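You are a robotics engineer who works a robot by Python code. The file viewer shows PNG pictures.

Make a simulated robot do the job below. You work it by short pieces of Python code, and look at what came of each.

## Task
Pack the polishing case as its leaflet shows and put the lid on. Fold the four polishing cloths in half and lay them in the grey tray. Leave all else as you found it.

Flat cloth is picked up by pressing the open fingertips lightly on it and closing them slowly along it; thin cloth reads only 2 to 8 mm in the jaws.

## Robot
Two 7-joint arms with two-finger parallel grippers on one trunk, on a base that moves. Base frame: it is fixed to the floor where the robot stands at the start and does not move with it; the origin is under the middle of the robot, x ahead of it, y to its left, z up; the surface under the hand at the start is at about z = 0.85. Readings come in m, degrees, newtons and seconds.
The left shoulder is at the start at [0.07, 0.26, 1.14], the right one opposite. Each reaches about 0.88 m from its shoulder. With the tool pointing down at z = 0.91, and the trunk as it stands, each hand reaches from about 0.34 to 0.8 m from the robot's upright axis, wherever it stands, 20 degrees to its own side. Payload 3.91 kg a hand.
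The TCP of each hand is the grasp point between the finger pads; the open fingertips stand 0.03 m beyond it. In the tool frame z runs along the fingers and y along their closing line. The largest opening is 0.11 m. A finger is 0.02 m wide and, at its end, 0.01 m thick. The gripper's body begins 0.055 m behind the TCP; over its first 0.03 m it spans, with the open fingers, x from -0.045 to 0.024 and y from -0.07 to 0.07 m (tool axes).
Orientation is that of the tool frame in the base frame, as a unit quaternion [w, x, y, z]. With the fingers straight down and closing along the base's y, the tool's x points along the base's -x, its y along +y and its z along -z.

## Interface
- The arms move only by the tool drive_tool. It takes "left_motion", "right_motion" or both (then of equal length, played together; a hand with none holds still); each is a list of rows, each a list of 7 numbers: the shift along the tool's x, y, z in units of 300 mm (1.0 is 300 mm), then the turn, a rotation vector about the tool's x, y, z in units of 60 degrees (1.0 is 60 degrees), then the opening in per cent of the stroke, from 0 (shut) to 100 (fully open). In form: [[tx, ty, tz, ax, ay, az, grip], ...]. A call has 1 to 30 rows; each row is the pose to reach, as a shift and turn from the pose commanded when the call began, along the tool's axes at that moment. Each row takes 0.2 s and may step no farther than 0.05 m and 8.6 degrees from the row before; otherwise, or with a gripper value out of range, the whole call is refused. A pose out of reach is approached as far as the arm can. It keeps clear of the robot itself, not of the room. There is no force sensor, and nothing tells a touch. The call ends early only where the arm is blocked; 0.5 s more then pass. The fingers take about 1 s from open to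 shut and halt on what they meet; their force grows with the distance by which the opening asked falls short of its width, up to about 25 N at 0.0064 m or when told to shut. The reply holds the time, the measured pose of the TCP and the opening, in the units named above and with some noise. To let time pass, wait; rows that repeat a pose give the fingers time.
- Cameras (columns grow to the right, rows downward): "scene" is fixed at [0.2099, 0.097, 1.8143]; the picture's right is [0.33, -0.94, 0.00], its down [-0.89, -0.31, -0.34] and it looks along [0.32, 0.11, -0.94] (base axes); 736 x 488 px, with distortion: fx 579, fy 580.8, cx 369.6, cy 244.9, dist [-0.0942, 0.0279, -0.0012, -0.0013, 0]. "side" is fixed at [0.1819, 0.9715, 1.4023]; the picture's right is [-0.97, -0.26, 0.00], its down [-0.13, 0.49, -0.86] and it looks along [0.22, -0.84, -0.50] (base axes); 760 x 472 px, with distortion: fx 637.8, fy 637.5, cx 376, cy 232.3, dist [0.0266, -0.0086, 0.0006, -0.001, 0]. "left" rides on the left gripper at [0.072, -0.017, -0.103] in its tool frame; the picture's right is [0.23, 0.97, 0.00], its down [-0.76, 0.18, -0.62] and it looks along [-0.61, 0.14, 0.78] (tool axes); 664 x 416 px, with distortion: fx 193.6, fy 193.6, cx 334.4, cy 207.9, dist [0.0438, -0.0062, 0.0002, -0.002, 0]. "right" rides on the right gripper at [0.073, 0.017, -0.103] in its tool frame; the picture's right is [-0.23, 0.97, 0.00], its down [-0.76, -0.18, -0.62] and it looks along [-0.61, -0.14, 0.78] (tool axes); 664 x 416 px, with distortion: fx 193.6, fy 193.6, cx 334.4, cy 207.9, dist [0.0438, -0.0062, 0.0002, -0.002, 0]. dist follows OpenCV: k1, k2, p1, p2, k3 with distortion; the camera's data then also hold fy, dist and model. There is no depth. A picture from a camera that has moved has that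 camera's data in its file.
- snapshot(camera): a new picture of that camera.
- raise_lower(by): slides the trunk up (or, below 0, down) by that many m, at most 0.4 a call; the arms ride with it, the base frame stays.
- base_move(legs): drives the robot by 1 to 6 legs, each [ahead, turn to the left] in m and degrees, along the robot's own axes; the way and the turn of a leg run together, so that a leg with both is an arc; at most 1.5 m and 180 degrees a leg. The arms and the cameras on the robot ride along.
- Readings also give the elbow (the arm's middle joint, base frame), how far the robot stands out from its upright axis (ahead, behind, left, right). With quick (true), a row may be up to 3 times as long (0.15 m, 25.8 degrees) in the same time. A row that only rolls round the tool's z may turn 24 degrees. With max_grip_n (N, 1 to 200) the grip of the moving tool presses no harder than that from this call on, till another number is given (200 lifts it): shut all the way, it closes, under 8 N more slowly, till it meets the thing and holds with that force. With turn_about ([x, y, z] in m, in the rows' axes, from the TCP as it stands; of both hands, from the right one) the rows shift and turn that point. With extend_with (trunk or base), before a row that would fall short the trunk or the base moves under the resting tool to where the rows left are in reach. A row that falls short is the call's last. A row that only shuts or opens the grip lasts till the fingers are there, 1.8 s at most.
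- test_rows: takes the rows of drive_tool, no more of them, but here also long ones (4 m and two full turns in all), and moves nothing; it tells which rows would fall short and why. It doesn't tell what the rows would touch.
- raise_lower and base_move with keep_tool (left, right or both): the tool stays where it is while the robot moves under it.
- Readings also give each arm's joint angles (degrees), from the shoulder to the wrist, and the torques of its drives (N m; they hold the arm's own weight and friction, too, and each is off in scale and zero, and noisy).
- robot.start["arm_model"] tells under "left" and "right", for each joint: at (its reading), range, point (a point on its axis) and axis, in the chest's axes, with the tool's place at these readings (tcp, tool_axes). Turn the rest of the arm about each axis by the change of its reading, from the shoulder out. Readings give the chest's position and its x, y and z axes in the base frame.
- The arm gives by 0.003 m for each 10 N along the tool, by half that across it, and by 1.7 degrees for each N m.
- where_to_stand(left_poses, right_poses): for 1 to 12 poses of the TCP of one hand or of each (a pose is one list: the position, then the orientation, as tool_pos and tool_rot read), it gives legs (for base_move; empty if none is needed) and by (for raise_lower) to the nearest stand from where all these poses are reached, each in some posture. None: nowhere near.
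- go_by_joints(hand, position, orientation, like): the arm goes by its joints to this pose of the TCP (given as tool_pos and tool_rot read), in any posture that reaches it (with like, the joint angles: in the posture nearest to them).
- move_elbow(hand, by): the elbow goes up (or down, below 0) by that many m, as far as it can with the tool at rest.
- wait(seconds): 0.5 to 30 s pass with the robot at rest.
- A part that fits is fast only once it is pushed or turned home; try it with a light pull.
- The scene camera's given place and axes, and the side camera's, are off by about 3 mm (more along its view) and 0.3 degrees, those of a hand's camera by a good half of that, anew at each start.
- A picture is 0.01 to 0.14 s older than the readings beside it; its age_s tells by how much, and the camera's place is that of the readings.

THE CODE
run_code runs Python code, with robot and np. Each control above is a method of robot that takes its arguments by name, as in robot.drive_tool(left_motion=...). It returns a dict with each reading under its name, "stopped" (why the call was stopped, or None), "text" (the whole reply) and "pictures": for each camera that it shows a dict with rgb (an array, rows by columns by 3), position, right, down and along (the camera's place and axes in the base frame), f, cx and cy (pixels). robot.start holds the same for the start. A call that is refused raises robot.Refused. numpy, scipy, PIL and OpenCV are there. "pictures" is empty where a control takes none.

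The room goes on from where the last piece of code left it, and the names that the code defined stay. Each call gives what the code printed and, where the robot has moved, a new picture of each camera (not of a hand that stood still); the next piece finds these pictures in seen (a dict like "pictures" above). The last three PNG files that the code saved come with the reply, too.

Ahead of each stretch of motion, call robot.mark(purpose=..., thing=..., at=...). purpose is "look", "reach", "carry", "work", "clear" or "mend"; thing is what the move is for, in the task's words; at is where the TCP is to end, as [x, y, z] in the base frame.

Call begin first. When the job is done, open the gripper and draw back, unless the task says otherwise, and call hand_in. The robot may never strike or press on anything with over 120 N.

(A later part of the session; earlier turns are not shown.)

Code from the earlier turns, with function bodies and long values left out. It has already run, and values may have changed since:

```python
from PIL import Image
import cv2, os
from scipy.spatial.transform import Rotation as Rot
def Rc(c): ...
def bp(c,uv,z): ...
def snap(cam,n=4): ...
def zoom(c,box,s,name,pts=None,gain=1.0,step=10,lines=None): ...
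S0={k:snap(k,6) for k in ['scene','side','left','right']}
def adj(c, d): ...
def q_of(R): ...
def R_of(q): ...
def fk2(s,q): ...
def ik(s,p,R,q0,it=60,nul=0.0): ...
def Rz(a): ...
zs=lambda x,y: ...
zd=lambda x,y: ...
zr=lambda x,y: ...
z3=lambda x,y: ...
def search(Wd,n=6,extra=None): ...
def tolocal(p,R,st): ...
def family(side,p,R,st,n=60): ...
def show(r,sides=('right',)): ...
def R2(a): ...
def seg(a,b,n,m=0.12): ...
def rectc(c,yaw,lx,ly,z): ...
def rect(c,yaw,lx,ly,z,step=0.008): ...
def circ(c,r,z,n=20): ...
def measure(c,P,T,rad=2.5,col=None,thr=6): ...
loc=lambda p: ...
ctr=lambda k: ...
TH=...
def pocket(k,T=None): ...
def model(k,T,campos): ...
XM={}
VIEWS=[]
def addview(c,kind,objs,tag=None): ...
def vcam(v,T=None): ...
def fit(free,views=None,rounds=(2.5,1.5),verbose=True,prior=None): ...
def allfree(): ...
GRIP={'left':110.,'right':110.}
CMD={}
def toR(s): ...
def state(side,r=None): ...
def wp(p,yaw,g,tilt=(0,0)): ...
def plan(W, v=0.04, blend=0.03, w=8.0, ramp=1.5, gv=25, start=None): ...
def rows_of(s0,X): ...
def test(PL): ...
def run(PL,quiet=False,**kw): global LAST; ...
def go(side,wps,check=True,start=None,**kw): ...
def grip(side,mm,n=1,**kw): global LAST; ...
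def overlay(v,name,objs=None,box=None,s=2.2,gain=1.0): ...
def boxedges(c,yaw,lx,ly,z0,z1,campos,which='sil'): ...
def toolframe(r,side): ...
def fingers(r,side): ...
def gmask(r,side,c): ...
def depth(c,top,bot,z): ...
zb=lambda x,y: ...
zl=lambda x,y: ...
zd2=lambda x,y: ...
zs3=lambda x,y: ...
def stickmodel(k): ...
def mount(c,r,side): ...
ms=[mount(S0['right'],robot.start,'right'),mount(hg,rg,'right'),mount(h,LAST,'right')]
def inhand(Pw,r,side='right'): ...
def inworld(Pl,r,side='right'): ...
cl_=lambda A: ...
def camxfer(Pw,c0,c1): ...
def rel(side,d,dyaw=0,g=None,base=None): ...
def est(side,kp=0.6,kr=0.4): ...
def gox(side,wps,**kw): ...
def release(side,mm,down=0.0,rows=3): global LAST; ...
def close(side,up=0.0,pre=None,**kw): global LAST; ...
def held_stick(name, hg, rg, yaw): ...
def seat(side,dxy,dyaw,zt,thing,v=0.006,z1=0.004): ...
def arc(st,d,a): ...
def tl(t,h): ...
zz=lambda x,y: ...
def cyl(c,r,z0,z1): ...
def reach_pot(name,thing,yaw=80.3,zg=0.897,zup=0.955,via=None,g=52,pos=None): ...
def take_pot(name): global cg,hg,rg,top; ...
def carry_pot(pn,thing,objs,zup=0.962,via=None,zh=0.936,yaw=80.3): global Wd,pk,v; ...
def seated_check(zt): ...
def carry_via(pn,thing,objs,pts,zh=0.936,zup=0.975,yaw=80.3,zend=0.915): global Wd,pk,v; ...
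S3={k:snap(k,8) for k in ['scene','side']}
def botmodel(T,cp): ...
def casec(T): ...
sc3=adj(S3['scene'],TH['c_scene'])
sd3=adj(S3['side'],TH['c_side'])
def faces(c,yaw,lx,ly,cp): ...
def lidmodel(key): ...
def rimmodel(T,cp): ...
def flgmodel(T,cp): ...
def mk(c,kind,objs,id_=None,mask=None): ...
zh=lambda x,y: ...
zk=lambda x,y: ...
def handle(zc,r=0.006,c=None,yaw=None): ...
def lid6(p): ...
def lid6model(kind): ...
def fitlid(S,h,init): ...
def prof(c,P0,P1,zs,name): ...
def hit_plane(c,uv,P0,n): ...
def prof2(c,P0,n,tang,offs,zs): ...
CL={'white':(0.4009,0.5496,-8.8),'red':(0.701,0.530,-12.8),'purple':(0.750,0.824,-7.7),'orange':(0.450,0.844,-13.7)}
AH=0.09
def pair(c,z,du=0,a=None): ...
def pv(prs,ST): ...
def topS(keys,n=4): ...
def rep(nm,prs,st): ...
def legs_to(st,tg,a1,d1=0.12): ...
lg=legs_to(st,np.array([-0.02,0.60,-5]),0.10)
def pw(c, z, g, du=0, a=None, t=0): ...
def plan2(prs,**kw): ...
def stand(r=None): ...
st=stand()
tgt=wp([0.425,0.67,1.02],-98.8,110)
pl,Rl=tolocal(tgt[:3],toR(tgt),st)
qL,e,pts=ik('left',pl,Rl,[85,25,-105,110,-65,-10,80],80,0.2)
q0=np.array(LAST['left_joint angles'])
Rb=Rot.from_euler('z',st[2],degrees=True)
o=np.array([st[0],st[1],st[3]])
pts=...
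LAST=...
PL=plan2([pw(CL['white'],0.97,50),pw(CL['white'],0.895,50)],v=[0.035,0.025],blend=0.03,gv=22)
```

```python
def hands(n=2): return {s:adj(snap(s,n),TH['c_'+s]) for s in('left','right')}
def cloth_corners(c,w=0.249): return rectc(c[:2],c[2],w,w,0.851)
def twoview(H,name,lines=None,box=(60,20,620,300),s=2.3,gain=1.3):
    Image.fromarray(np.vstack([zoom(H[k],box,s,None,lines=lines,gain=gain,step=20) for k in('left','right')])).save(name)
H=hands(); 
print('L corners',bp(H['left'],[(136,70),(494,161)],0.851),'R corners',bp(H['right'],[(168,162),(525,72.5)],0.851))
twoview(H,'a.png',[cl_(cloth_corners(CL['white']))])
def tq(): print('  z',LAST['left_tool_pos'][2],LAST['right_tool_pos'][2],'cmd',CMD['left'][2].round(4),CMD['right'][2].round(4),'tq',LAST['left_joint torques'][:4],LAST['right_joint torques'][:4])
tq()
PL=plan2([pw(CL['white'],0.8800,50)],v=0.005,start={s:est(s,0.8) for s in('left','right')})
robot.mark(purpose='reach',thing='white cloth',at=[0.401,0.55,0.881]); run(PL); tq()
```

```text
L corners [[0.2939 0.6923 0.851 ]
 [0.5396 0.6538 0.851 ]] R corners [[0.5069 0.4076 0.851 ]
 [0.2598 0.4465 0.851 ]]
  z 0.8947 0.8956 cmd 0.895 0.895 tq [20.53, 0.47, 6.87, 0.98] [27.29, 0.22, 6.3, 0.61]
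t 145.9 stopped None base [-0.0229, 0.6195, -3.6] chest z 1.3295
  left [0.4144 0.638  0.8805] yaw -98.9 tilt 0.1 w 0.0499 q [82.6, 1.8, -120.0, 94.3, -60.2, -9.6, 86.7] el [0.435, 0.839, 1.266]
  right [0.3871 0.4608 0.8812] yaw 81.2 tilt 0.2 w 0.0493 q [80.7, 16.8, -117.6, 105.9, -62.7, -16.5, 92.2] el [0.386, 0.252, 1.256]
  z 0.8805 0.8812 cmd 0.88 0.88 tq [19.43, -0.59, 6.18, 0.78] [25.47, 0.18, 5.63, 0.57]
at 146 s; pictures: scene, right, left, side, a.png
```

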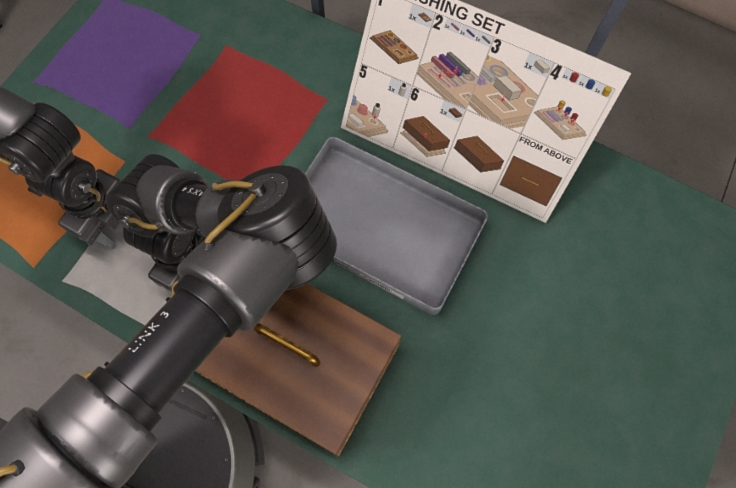

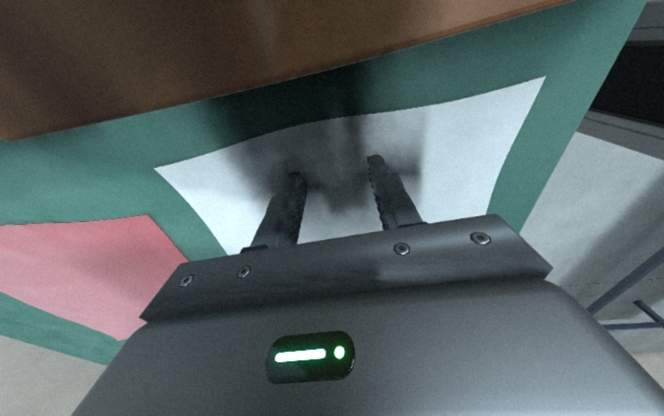

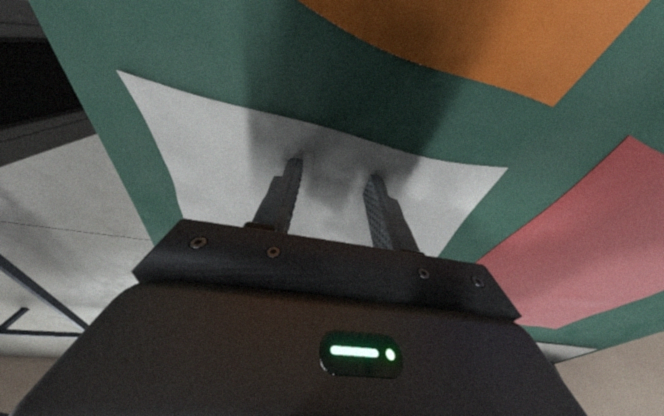

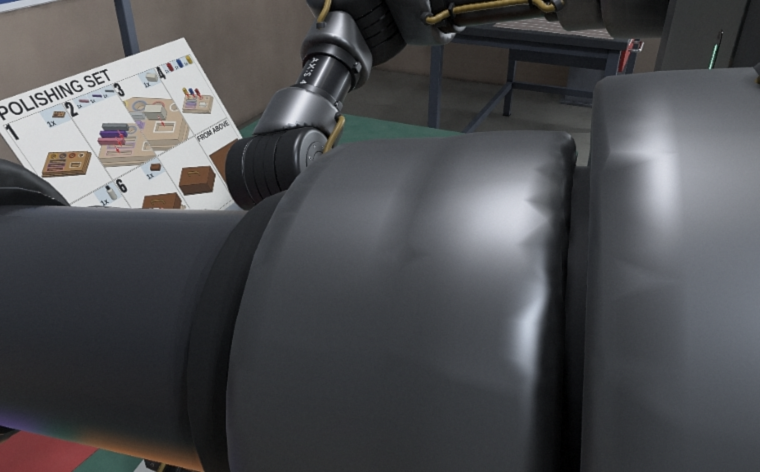

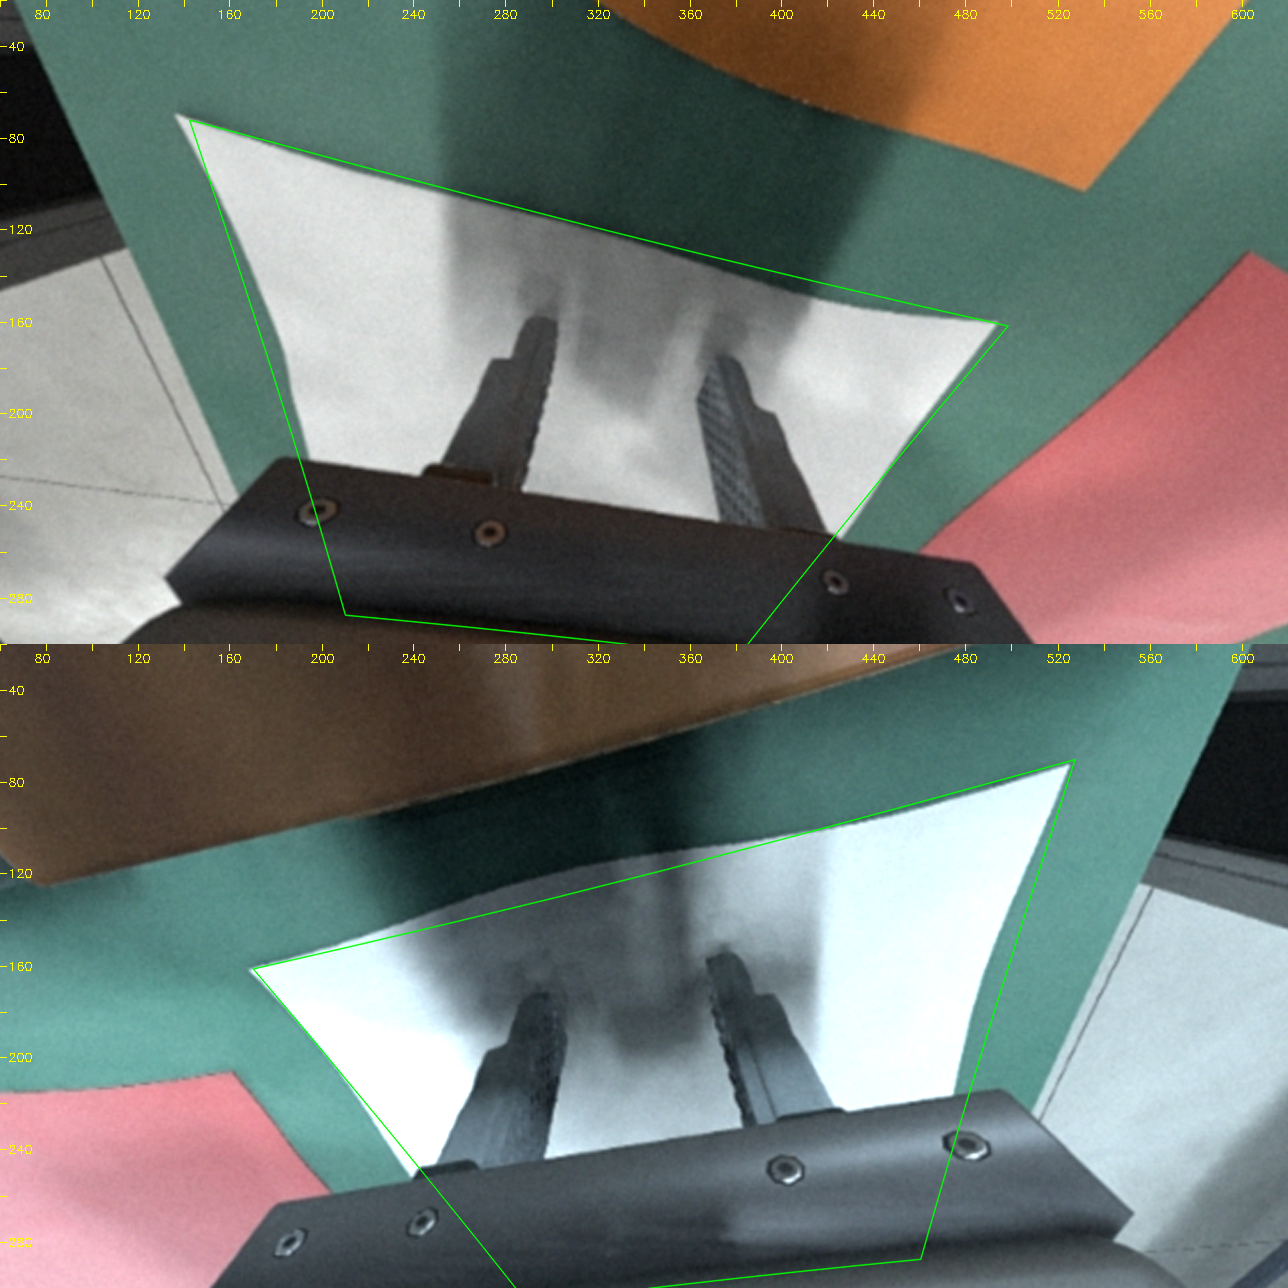

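```python
def pinch(extra=(0.0008,0.0003),n=10,g0=50):
    global LAST
    gs=np.linspace(g0,0,n+1)[1:].tolist()+[0,0]
    LAST=robot.drive_tool(**{s+'_motion':[[0,0,e/0.3,0,0,0,g/1.1] for g in gs] for s,e in zip(('left','right'),extra)})
    for s,e in zip(('left','right'),extra): GRIP[s]=0; CMD[s][6]=0; CMD[s][2]-=e
    show(LAST,('left','right')); tq()
robot.mark(purpose='work',thing='white cloth',at=[0.401,0.55,0.881])
pinch()
H=hands(); twoview(H,'a.png',box=(120,30,560,280),s=2.6)
```

```text
t 153.6 stopped None base [-0.0229, 0.6195, -3.6] chest z 1.3294
  left [0.4143 0.6381 0.8804] yaw -98.5 tilt 0.1 w 0.0022 q [82.5, 2.0, -119.9, 94.3, -60.3, -9.7, 86.9] el [0.435, 0.84, 1.265]
  right [0.3863 0.4612 0.8812] yaw 81.2 tilt 0.2 w 0.0018 q [80.7, 16.8, -117.5, 106.0, -62.8, -16.7, 92.4] el [0.386, 0.252, 1.255]
  z 0.8804 0.8812 cmd 0.8792 0.8797 tq [19.22, 0.14, 5.82, 0.78] [26.7, -0.18, 5.6, 0.76]
at 154 s; pictures: scene, right, left, side, a.png
```

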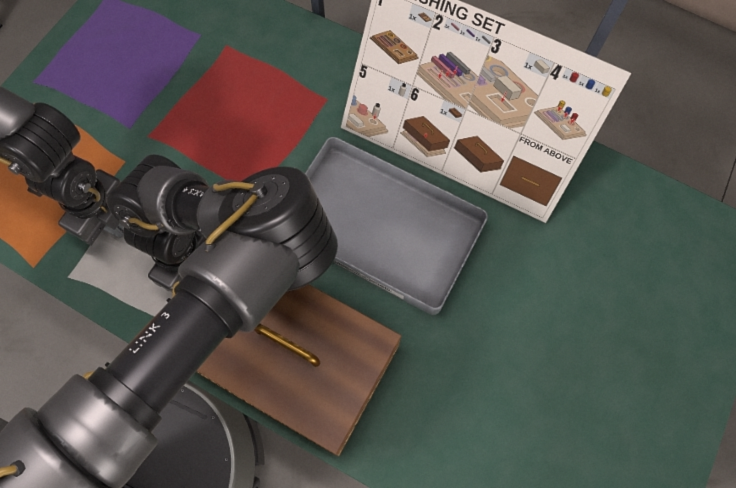

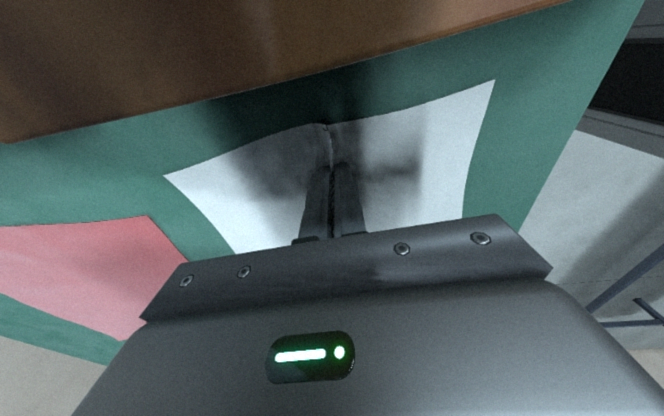

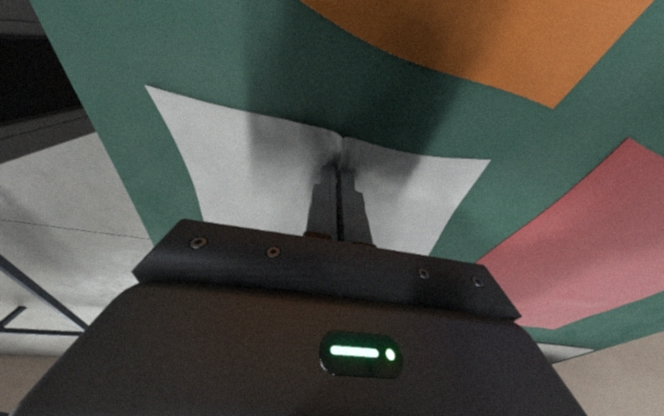

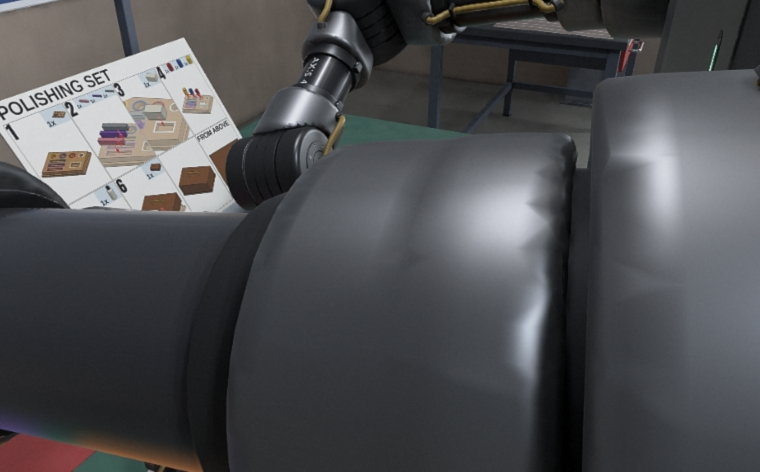

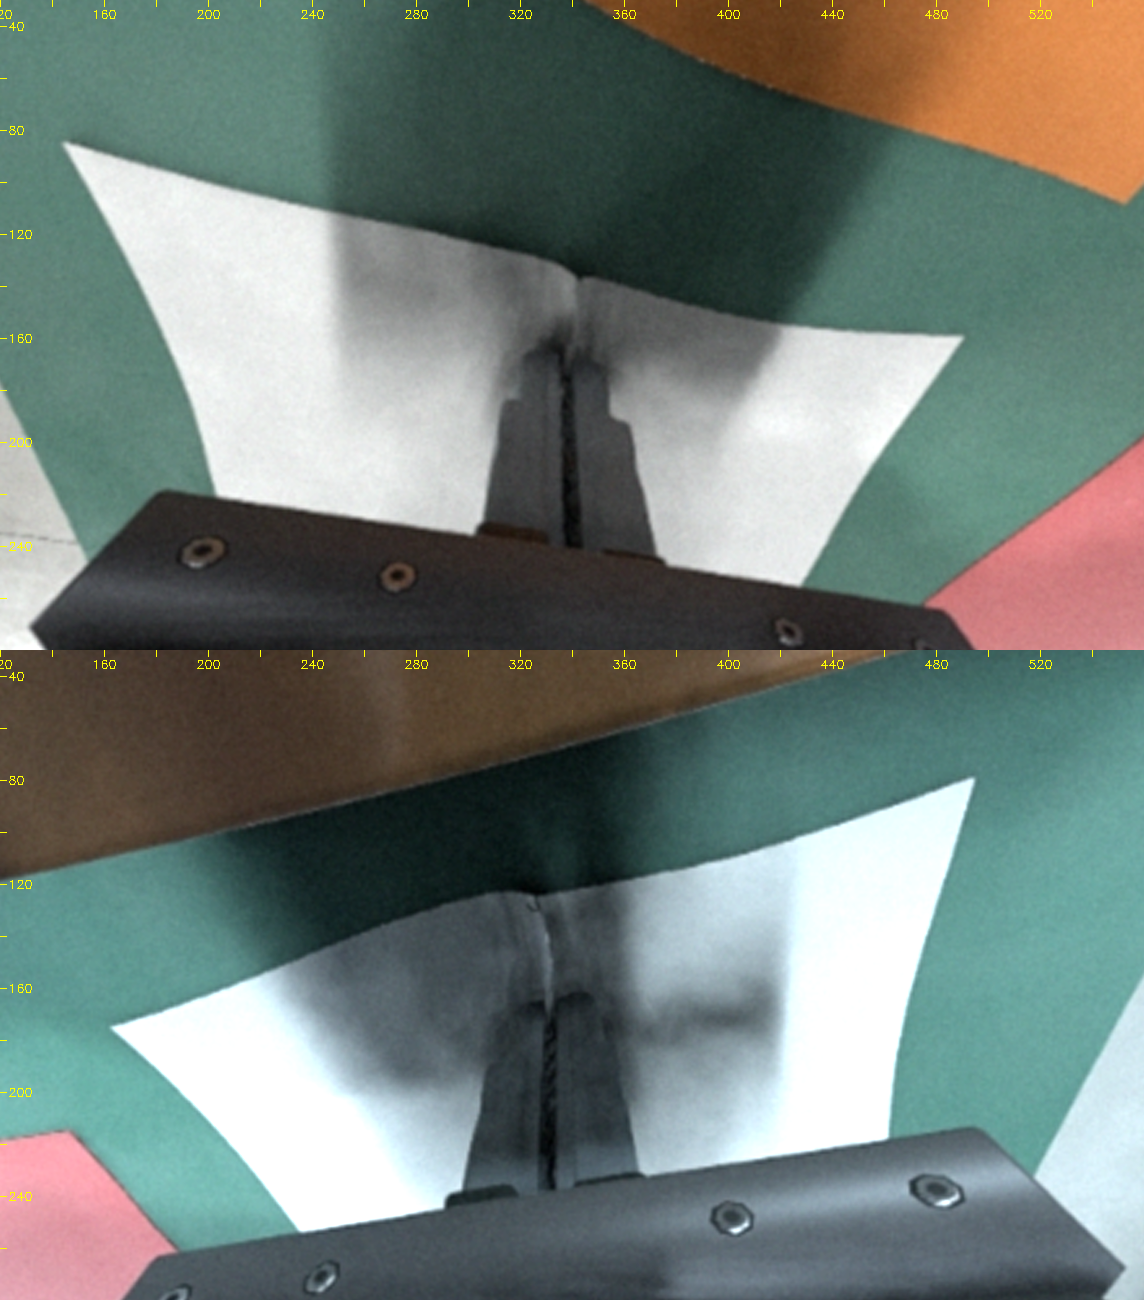

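```python
def uv_(c,P): return (np.array(P)[...,:2]-np.array(c[:2]))@R2(c[2])
cw=CL['white']
print('L',uv_(cw,bp(H['left'],[(144,84.5),(491,159)],0.851)),uv_(cw,LAST['left_tool_pos']))
print('R',uv_(cw,bp(H['right'],[(162,175),(495,78.5)],0.851)),uv_(cw,LAST['right_tool_pos']))
a=zoom(H['left'],(300,115,380,200),11,None,gain=1.8); b=zoom(H['right'],(295,115,375,200),11,None,gain=2.2)
Image.fromarray(np.hstack([a,b])).save('a.png')
```

```text
L [[-0.1161  0.1204]
 [ 0.1033  0.1287]] [-0.0003  0.0895]
R [[ 0.1228 -0.1188]
 [-0.0993 -0.1282]] [-0.0009 -0.0896]
at 154 s; pictures: a.png
```

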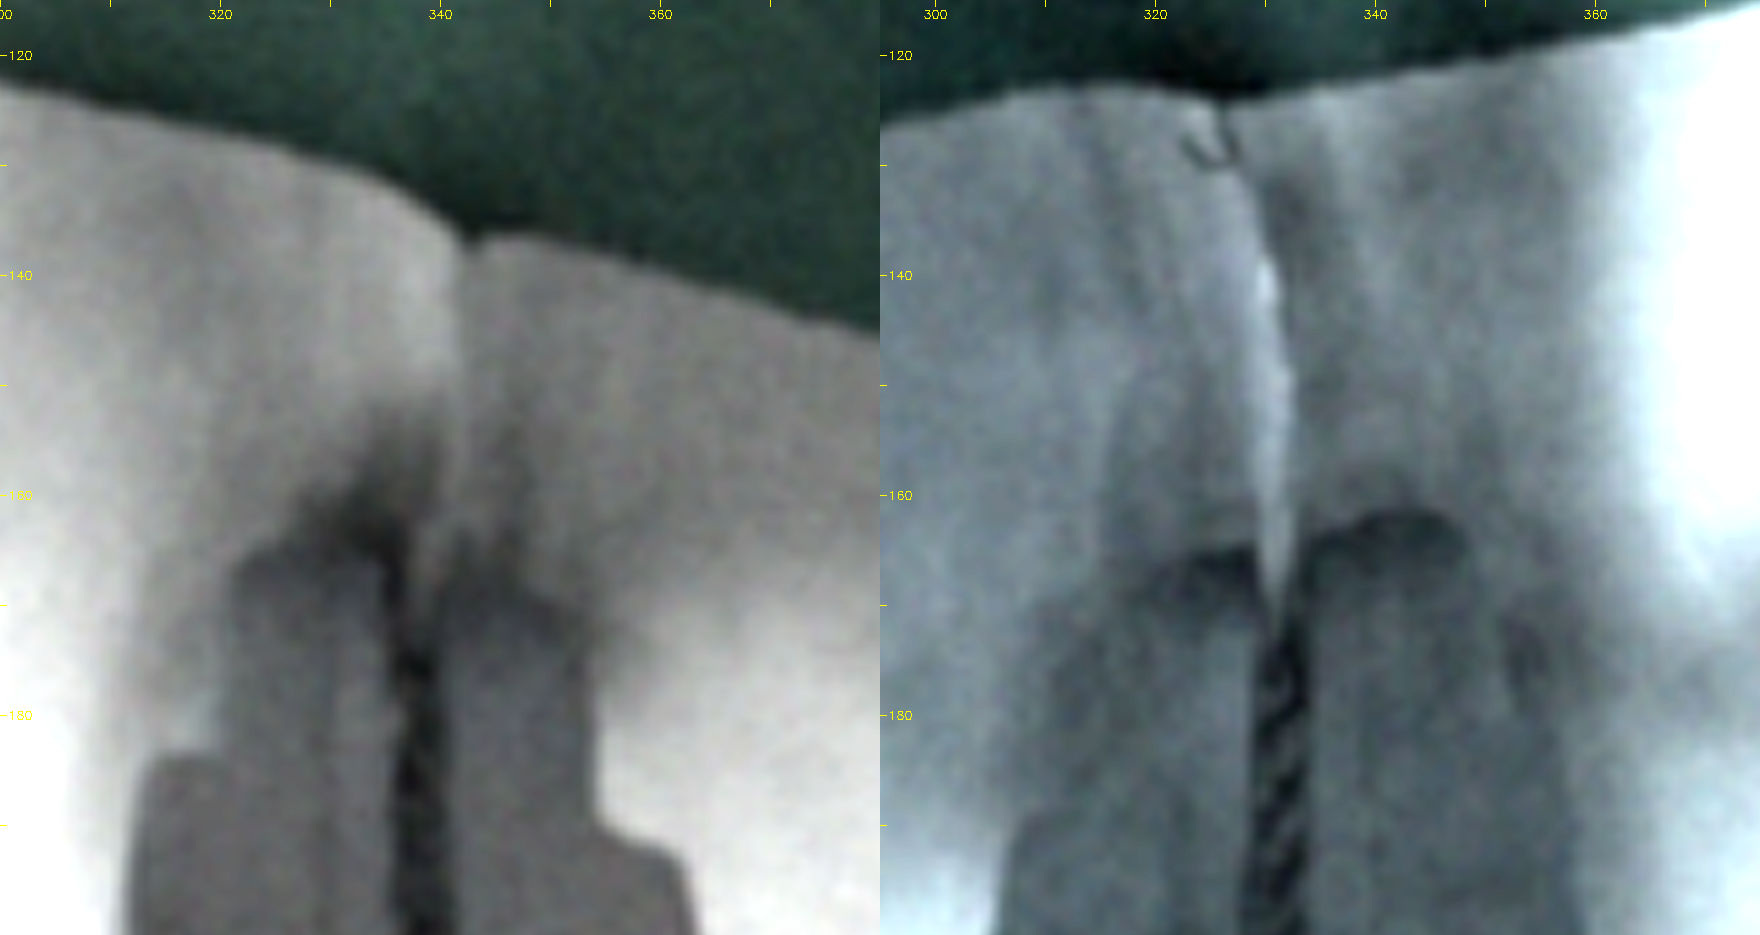

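```python
u=np.r_[R2(cw[2])@[1,0],0]
MR={'right':ms[0][1],'left':mount(S0['left'],robot.start,'left')[1]}
for s in('left','right'):
    R=R_of(LAST[s+'_tool_rot']).as_matrix(); y=R[:,1]*np.sign(R[:,1]@u)
    R2_=Rc(snap(s,1)).T@MR[s].T; y2=R2_[:,1]*np.sign(R2_[:,1]@u)
    P_,Rk,_,_=fk2(s,np.array(LAST[s+'_joint angles'])); Rk=np.array(LAST['chest axes']).T@Rk; y3=Rk[:,1]*np.sign(Rk[:,1]@u)
    print(s,'far finger higher by (deg): reading %.2f camera %.2f joints %.2f'%tuple(np.degrees([y[2],y2[2],y3[2]])),'x tilt %.2f'%np.degrees(R[2,0]),LAST[s+'_tool_rot'],LAST[s+'_joint torques'])
```

```text
left far finger higher by (deg): reading 0.09 camera 0.00 joints 0.08 x tilt -0.07 [0.001, 0.758, 0.653, 0.0] [19.22, 0.14, 5.82, 0.78, 0.06, 0.07, 0.0]
right far finger higher by (deg): reading -0.01 camera 0.01 joints 0.11 x tilt -0.16 [0.001, -0.651, 0.759, 0.001] [26.7, -0.18, 5.6, 0.76, -0.13, -0.19, 0.0]
at 154 s; pictures: none, as the robot has not moved
```

```python
robot.mark(purpose='mend',thing='white cloth',at=[0.401,0.55,0.887])
rw=[[0,0,-0.005/0.3,0,0,0,0],[0,0,-0.008/0.3,0,0,0,0],[0,0,-0.008/0.3,0,0,0,44/1.1]]
LAST=robot.drive_tool(left_motion=rw,right_motion=rw)
for s in('left','right'): CMD[s][2]+=0.008; CMD[s][6]=44; GRIP[s]=44
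show(LAST,('left','right'))
H=hands(); twoview(H,'a.png',box=(120,30,560,280),s=2.6)
```

```text
t 154.9 stopped None base [-0.0229, 0.6195, -3.6] chest z 1.3294
  left [0.4146 0.6382 0.8874] yaw -98.6 tilt 0.2 w 0.0436 q [83.2, 2.2, -119.3, 95.2, -60.9, -9.3, 87.4] el [0.436, 0.841, 1.27]
  right [0.387  0.4608 0.8877] yaw 81.2 tilt 0.3 w 0.0438 q [81.4, 16.8, -117.2, 106.9, -63.7, -16.5, 93.4] el [0.387, 0.252, 1.26]
at 155 s; pictures: scene, right, left, side, a.png
```

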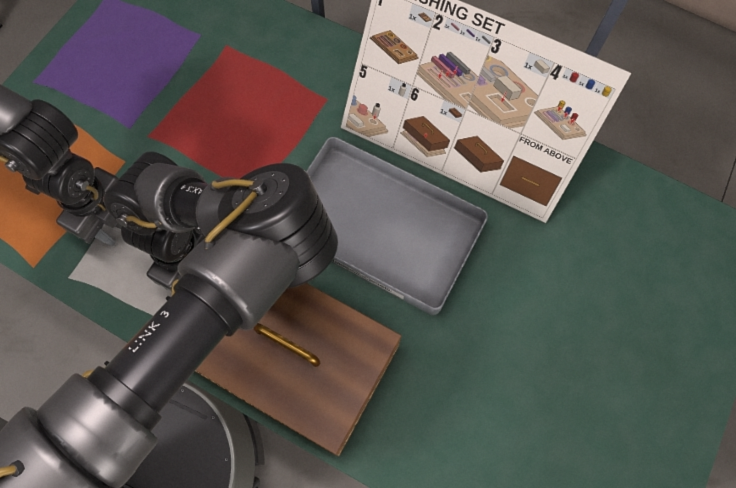

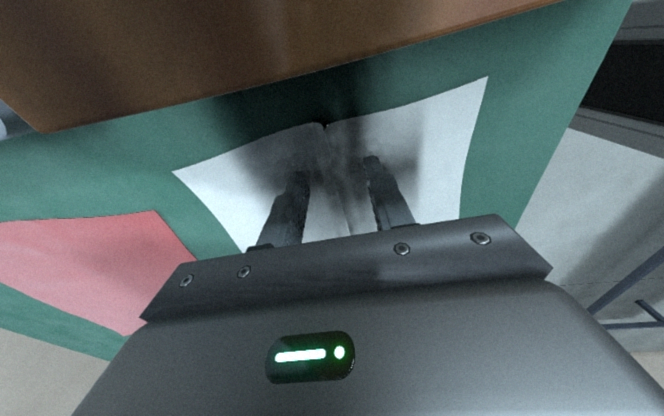

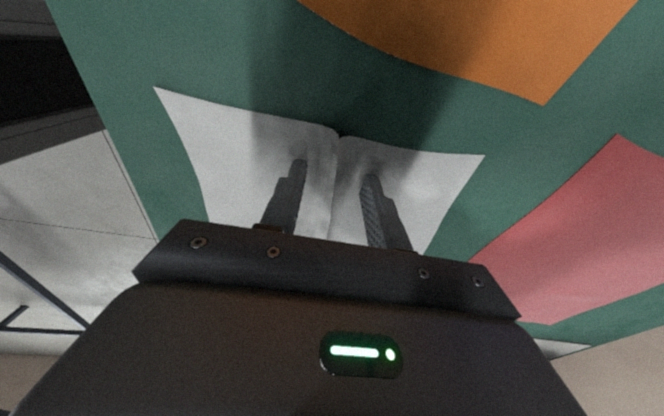

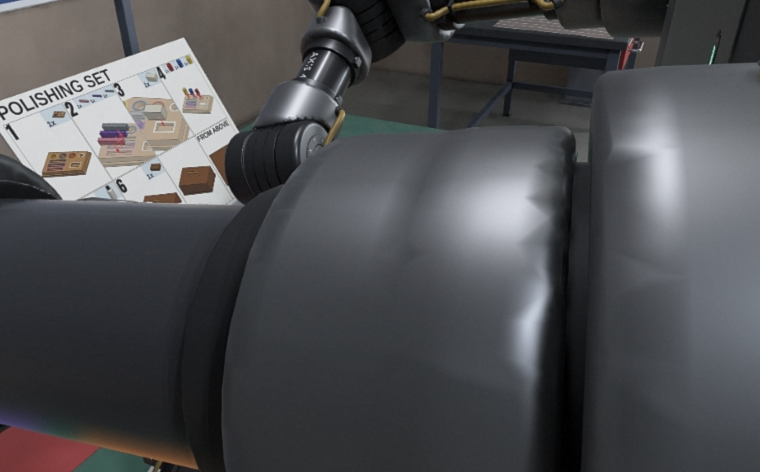

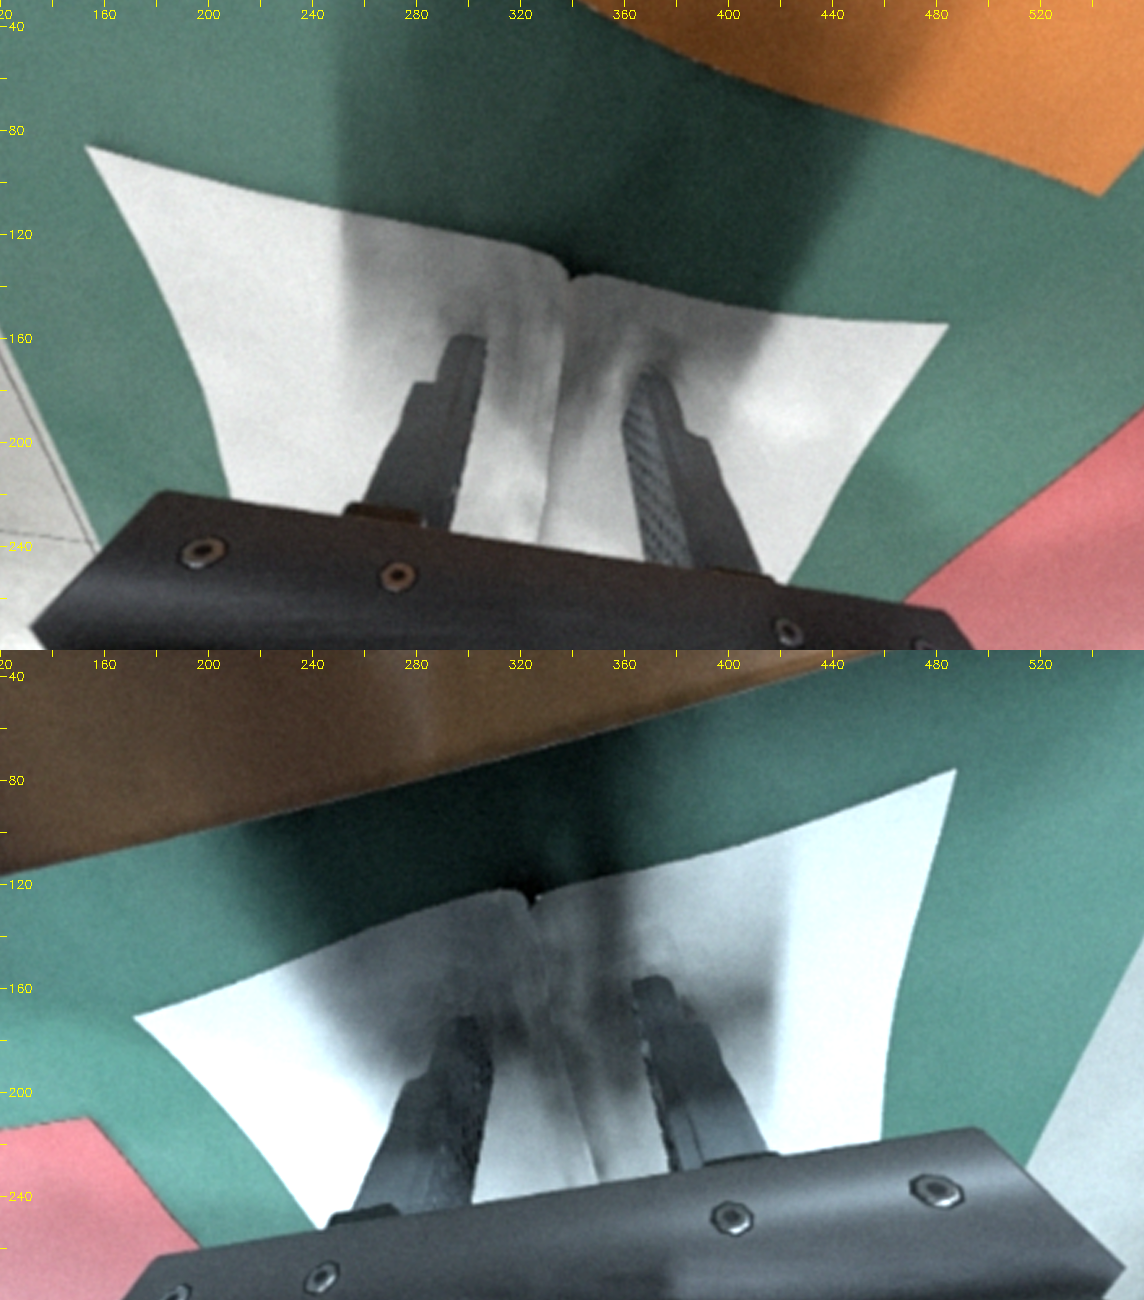

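```python
def corner_refine(c,uv,r=5):
    g=cv2.cvtColor(c['rgb'],cv2.COLOR_RGB2GRAY).astype(np.float32); p=np.array([uv],np.float32).reshape(-1,1,2)
    return cv2.cornerSubPix(g,p,(r,r),(1,1),(3,40,0.01)).reshape(2)
Pl=bp(H['left'],[(152.5,85.5),(485,154.5)],0.851); Pr=bp(H['right'],[(171,171),(488,75.5)],0.851)
print(uv_(cw,Pl),uv_(cw,Pr))
ml,mr=Pl.mean(0)[:2],Pr.mean(0)[:2]; d=ml-mr; cw2=(*((ml+mr)/2),np.degrees(np.arctan2(d[1],d[0]))-90); print(cw2)
def pinch(zs,g0,n=7):
    # slow close under a steady light press; the hands sink a hair each row so that the rows flow
    global LAST
    gs=np.linspace(g0,0,n+1)[1:].tolist()+[0,0]
    LAST=robot.drive_tool(**{s+'_motion':[[0,0,(CMD[s][2]-z)*min(1,(i+1)/len(gs))/0.3,0,0,0,g/1.1] for i,g in enumerate(gs)] for s,z in zip(('left','right'),zs)})
    for s,z in zip(('left','right'),zs): GRIP[s]=0; CMD[s][6]=0; CMD[s][2]=z
    show(LAST,('left','right')); tq()
a=pw(cw2,0.8875,41); b=[x.copy() for x in a]; b[0][2]=0.8780; b[1][2]=0.8787
PL=plan2([a,b],v=[0.006,0.004],blend=0.002)
robot.mark(purpose='mend',thing='white cloth',at=[float(cw2[0]),float(cw2[1]),0.881]); run(PL); tq()
pinch((0.8775,0.8782),41)
H=hands(); twoview(H,'a.png',box=(120,30,560,280),s=2.6)
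```

```text
[[-0.1169  0.1192]
 [ 0.1032  0.129 ]] [[ 0.1224 -0.1182]
 [-0.0981 -0.1293]]
(np.float64(0.4035286948568999), np.float64(0.5493873703519616), np.float64(-4.412349721123931))
t 156.3 stopped None base [-0.0229, 0.6195, -3.6] chest z 1.3297
  left [0.4102 0.6393 0.8804] yaw -94.5 tilt 0.3 w 0.0405 q [81.9, 2.5, -118.9, 95.0, -61.3, -10.6, 91.2] el [0.435, 0.842, 1.261]
  right [0.3964 0.4597 0.8812] yaw 85.5 tilt 0.3 w 0.0407 q [81.0, 16.5, -117.6, 104.0, -62.5, -15.6, 86.5] el [0.387, 0.254, 1.258]
  z 0.8804 0.8812 cmd 0.878 0.8787 tq [17.3, -0.59, 5.21, 0.31] [24.35, -0.79, 4.88, 0.9]
t 164.3 stopped None base [-0.0229, 0.6195, -3.6] chest z 1.3294
  left [0.4097 0.6388 0.8804] yaw -94.5 tilt 0.3 w 0.0064 q [81.9, 2.1, -119.0, 94.7, -61.7, -10.4, 91.3] el [0.434, 0.84, 1.261]
  right [0.3957 0.4604 0.8811] yaw 85.5 tilt 0.3 w 0.0075 q [80.9, 16.6, -117.5, 104.1, -62.4, -15.6, 86.5] el [0.387, 0.253, 1.257]
  z 0.8804 0.8811 cmd 0.8775 0.8782 tq [17.48, 0.14, 5.23, 0.42] [24.72, 0.63, 4.13, 0.45]
at 164 s; pictures: scene, right, left, side, a.png
```

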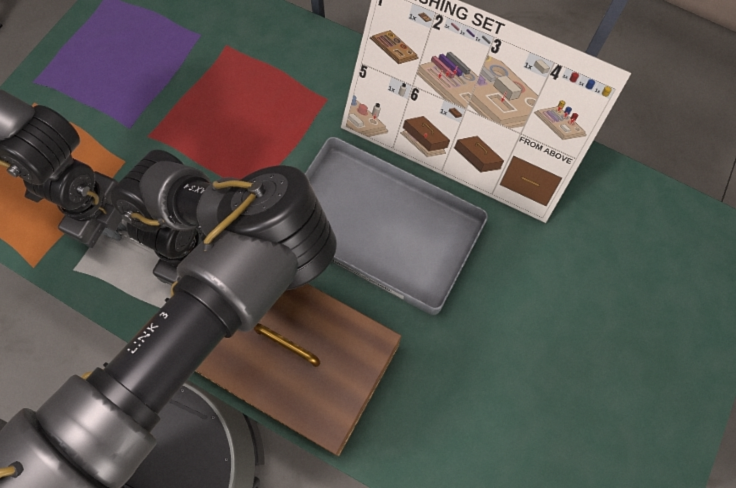

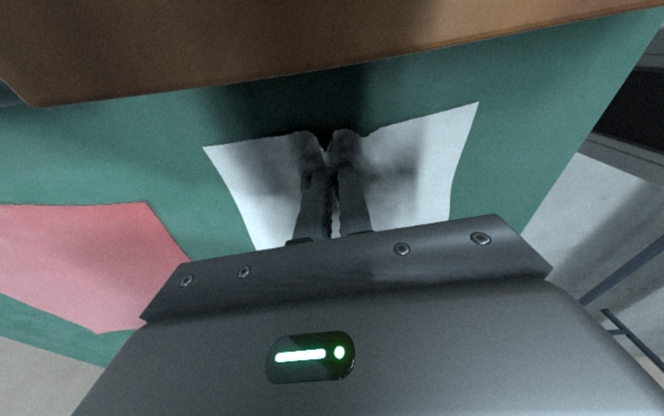

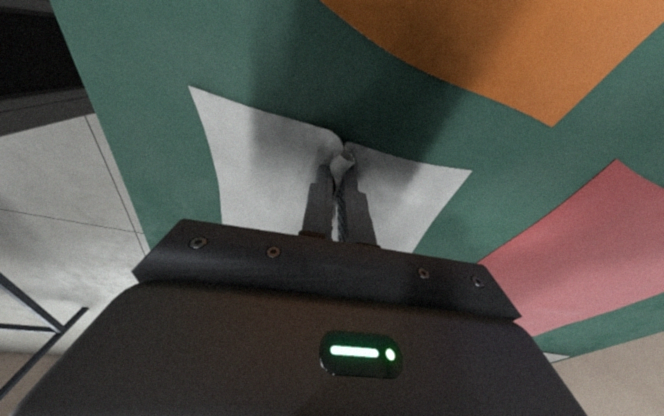

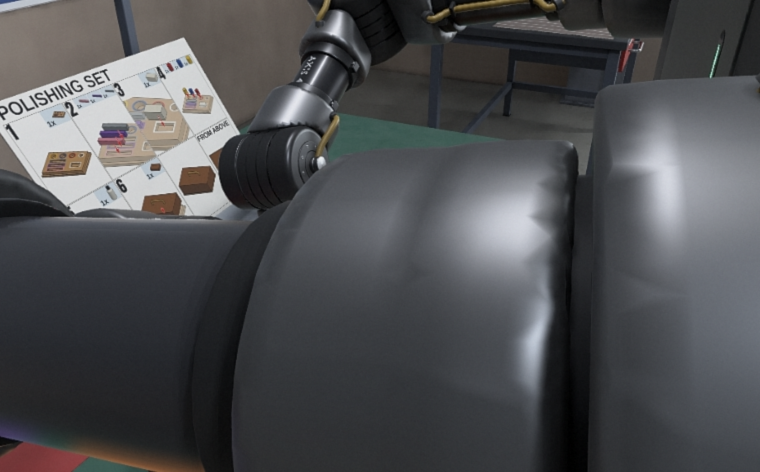

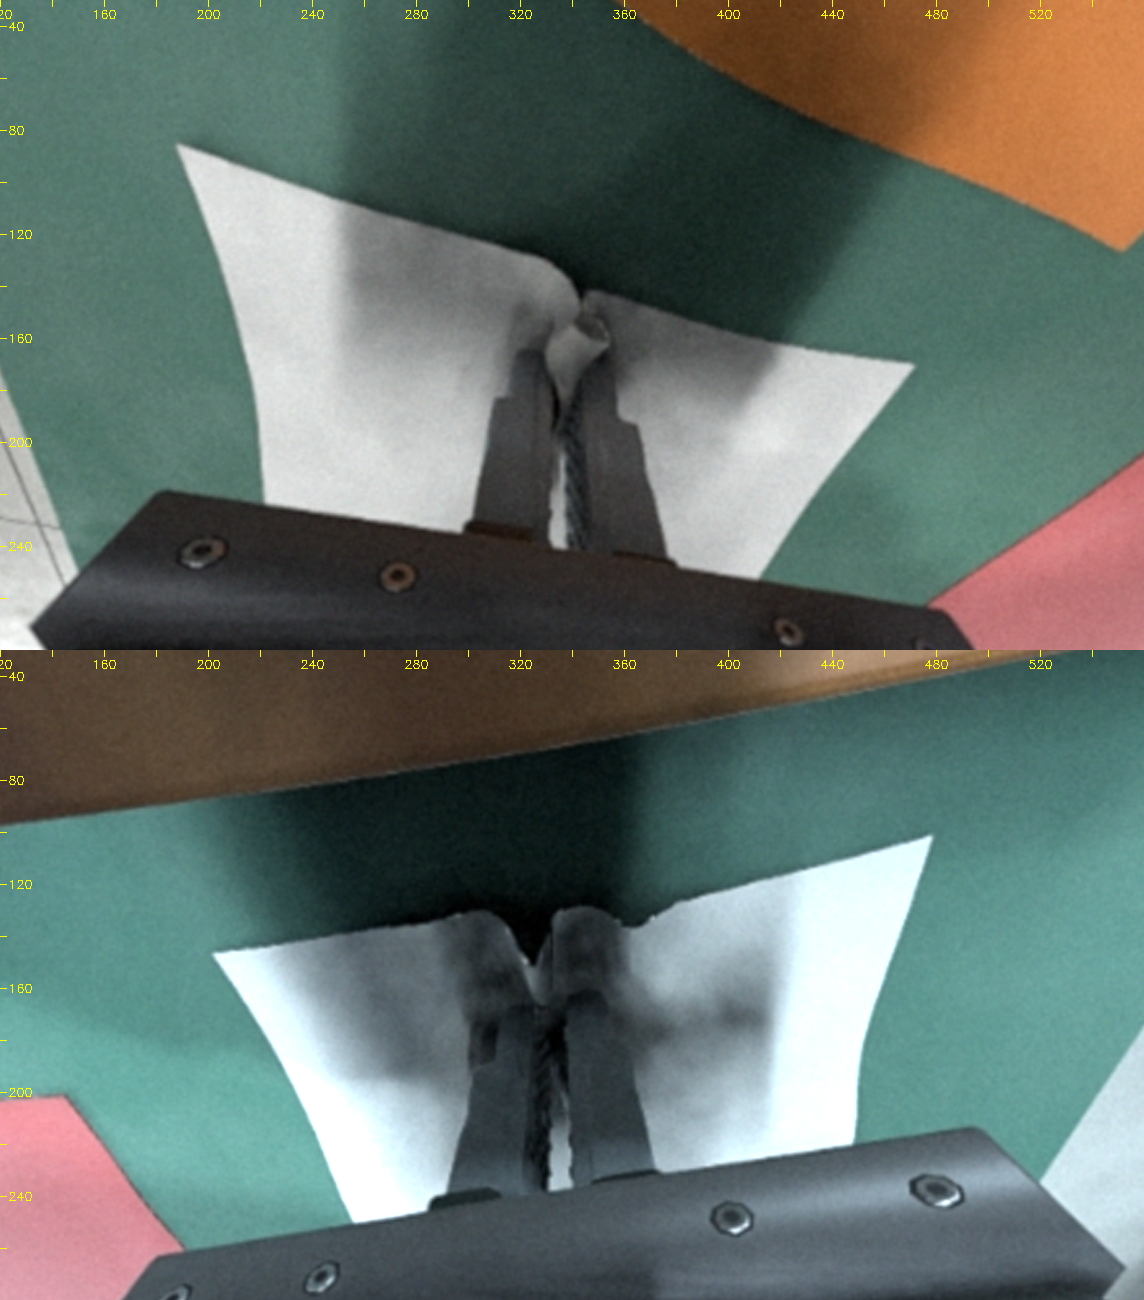

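```python
Pl=bp(H['left'],[(187.5,85),(472,170.5)],0.851); Pr=bp(H['right'],[(201.5,146.5),(479,101)],0.851)
print(uv_(cw2,Pl),uv_(cw2,LAST['left_tool_pos']),uv_(cw2,Pr),uv_(cw2,LAST['right_tool_pos']))
st0={s:CMD[s].copy() for s in('left','right')}
PL=plan2([pw(cw2,0.93,0),pw(cw2,1.04,0,a=AH+0.0015)],v=[0.015,0.025],blend=0.01,start=st0)
assert 'every row' in test(PL)
robot.mark(purpose='work',thing='white cloth',at=[float(cw2[0]),float(cw2[1]),1.04]); run(PL)
H=hands(); twoview(H,'a.png',box=(180,30,500,280),s=2.8,gain=1.5)
```

```text
[[-0.0939  0.1275]
 [ 0.0964  0.1178]] [-0.0007  0.0896] [[ 0.0815 -0.1315]
 [-0.0935 -0.1183]] [-0.001  -0.0893]
test (10 rows): every row is in reach
t 166.8 stopped None base [-0.0229, 0.6195, -3.6] chest z 1.3294
  left [0.4105 0.6403 1.0406] yaw -94.5 tilt 0.0 w 0.0022 q [99.3, 5.7, -107.6, 110.3, -71.2, 3.0, 102.8] el [0.439, 0.861, 1.381]
  right [0.3965 0.4586 1.0404] yaw 85.4 tilt 0.3 w 0.0068 q [100.9, 19.2, -111.0, 120.2, -69.8, 0.2, 100.1] el [0.385, 0.238, 1.388]
at 168 s; pictures: scene, right, left, side, a.png
```

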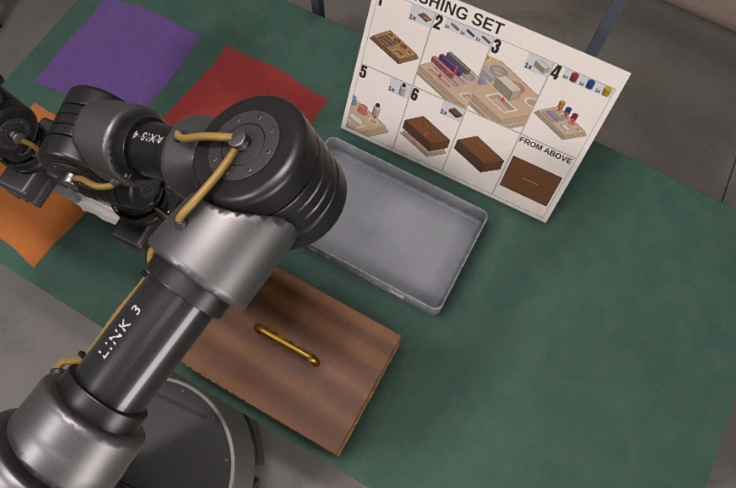

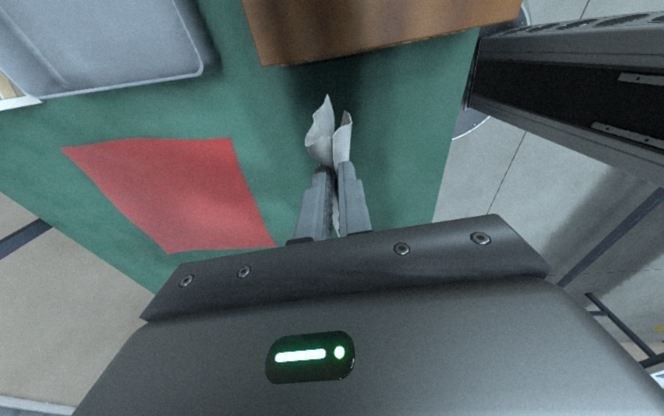

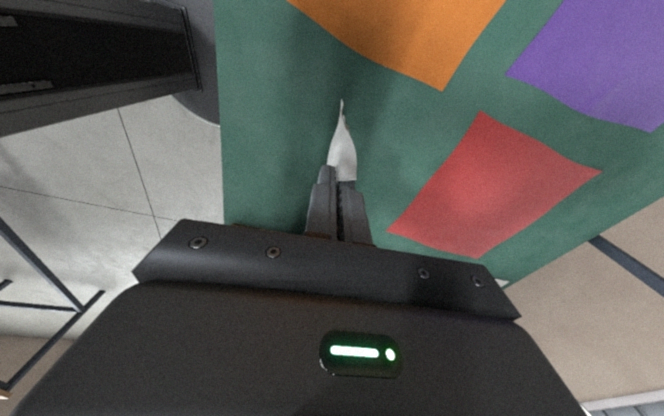

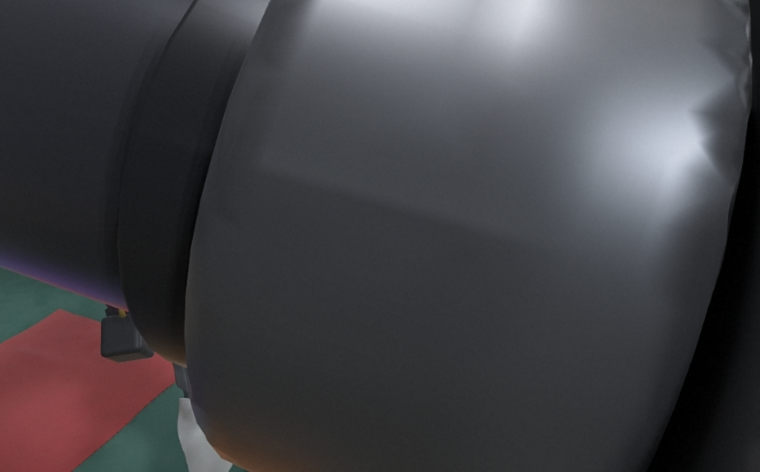

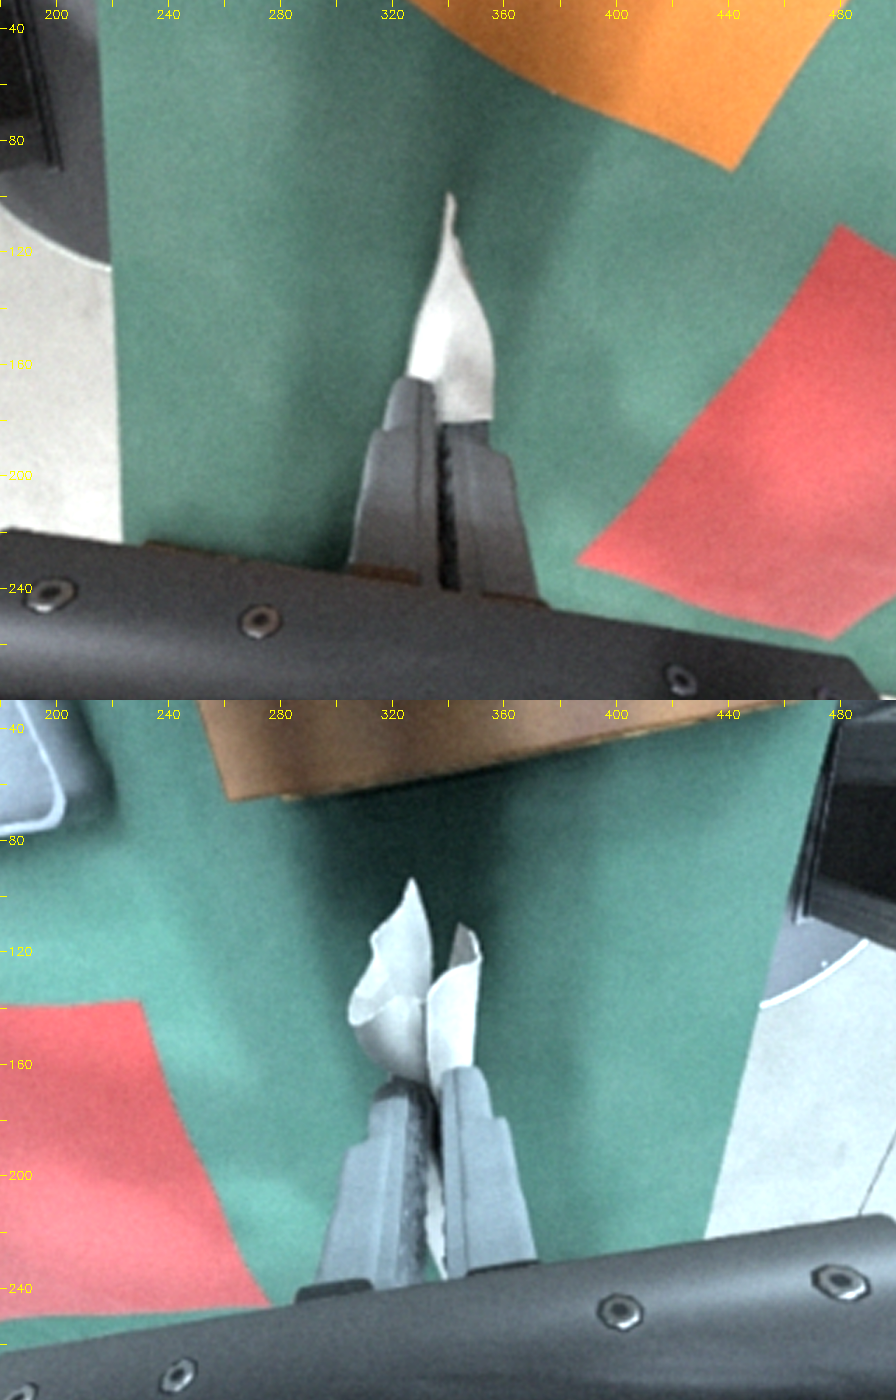

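```python
TH['tray']=np.array([0.577,0.196,-9.6,0.199,0.319,0.895])
def traymodel(T,cp):
    p=T['tray']; Tp=rectc(p[:2],p[2],p[3],p[4],p[5]); o=[]
    for i,vv in enumerate(faces(TH['tray'][:2],TH['tray'][2],*TH['tray'][3:5],cp)):
        if vv<-0.01: o.append(seg(Tp[i],Tp[(i+1)%4],16,0.12))
    return np.vstack([a for a,b in o]),np.vstack([b for a,b in o])
XM['tray']=traymodel
tv=[mk(S3['scene'],'scene',['tray']),mk(S3['side'],'side',['tray'])]+[dict(VIEWS[i],objs=['tray']) for i in (14,20,21)]
fit(['tray'],views=tv,rounds=(3,2,1.5))
p=TH['tray']; L_=[cl_(rectc(p[:2],p[2],p[3],p[4],p[5])),cl_(rectc(p[:2],p[2],p[3]-0.012,p[4]-0.012,0.853))]
zoom(sc3,(265,125,500,325),4.5,'a.png',lines=L_,gain=1.3)
zoom(vcam(VIEWS[14]),(420,70,664,270),4.5,'b.png',lines=L_,gain=1.3)
zoom(sd3,(125,175,370,345),4.5,'c.png',lines=L_,gain=1.3)
```

```text
v1019 scene tray:32/0.09
v1020 side tray:32/0.14
v14 right tray:21/0.08
v20 right tray:16/0.11
v21 right tray:17/0.05
tray [ 0.5771  0.196  -9.5383  0.2001  0.3198  0.8926] sd [0.0001 0.0001 0.0619 0.0003]
at 168 s; pictures: a.png, b.png, c.png
```

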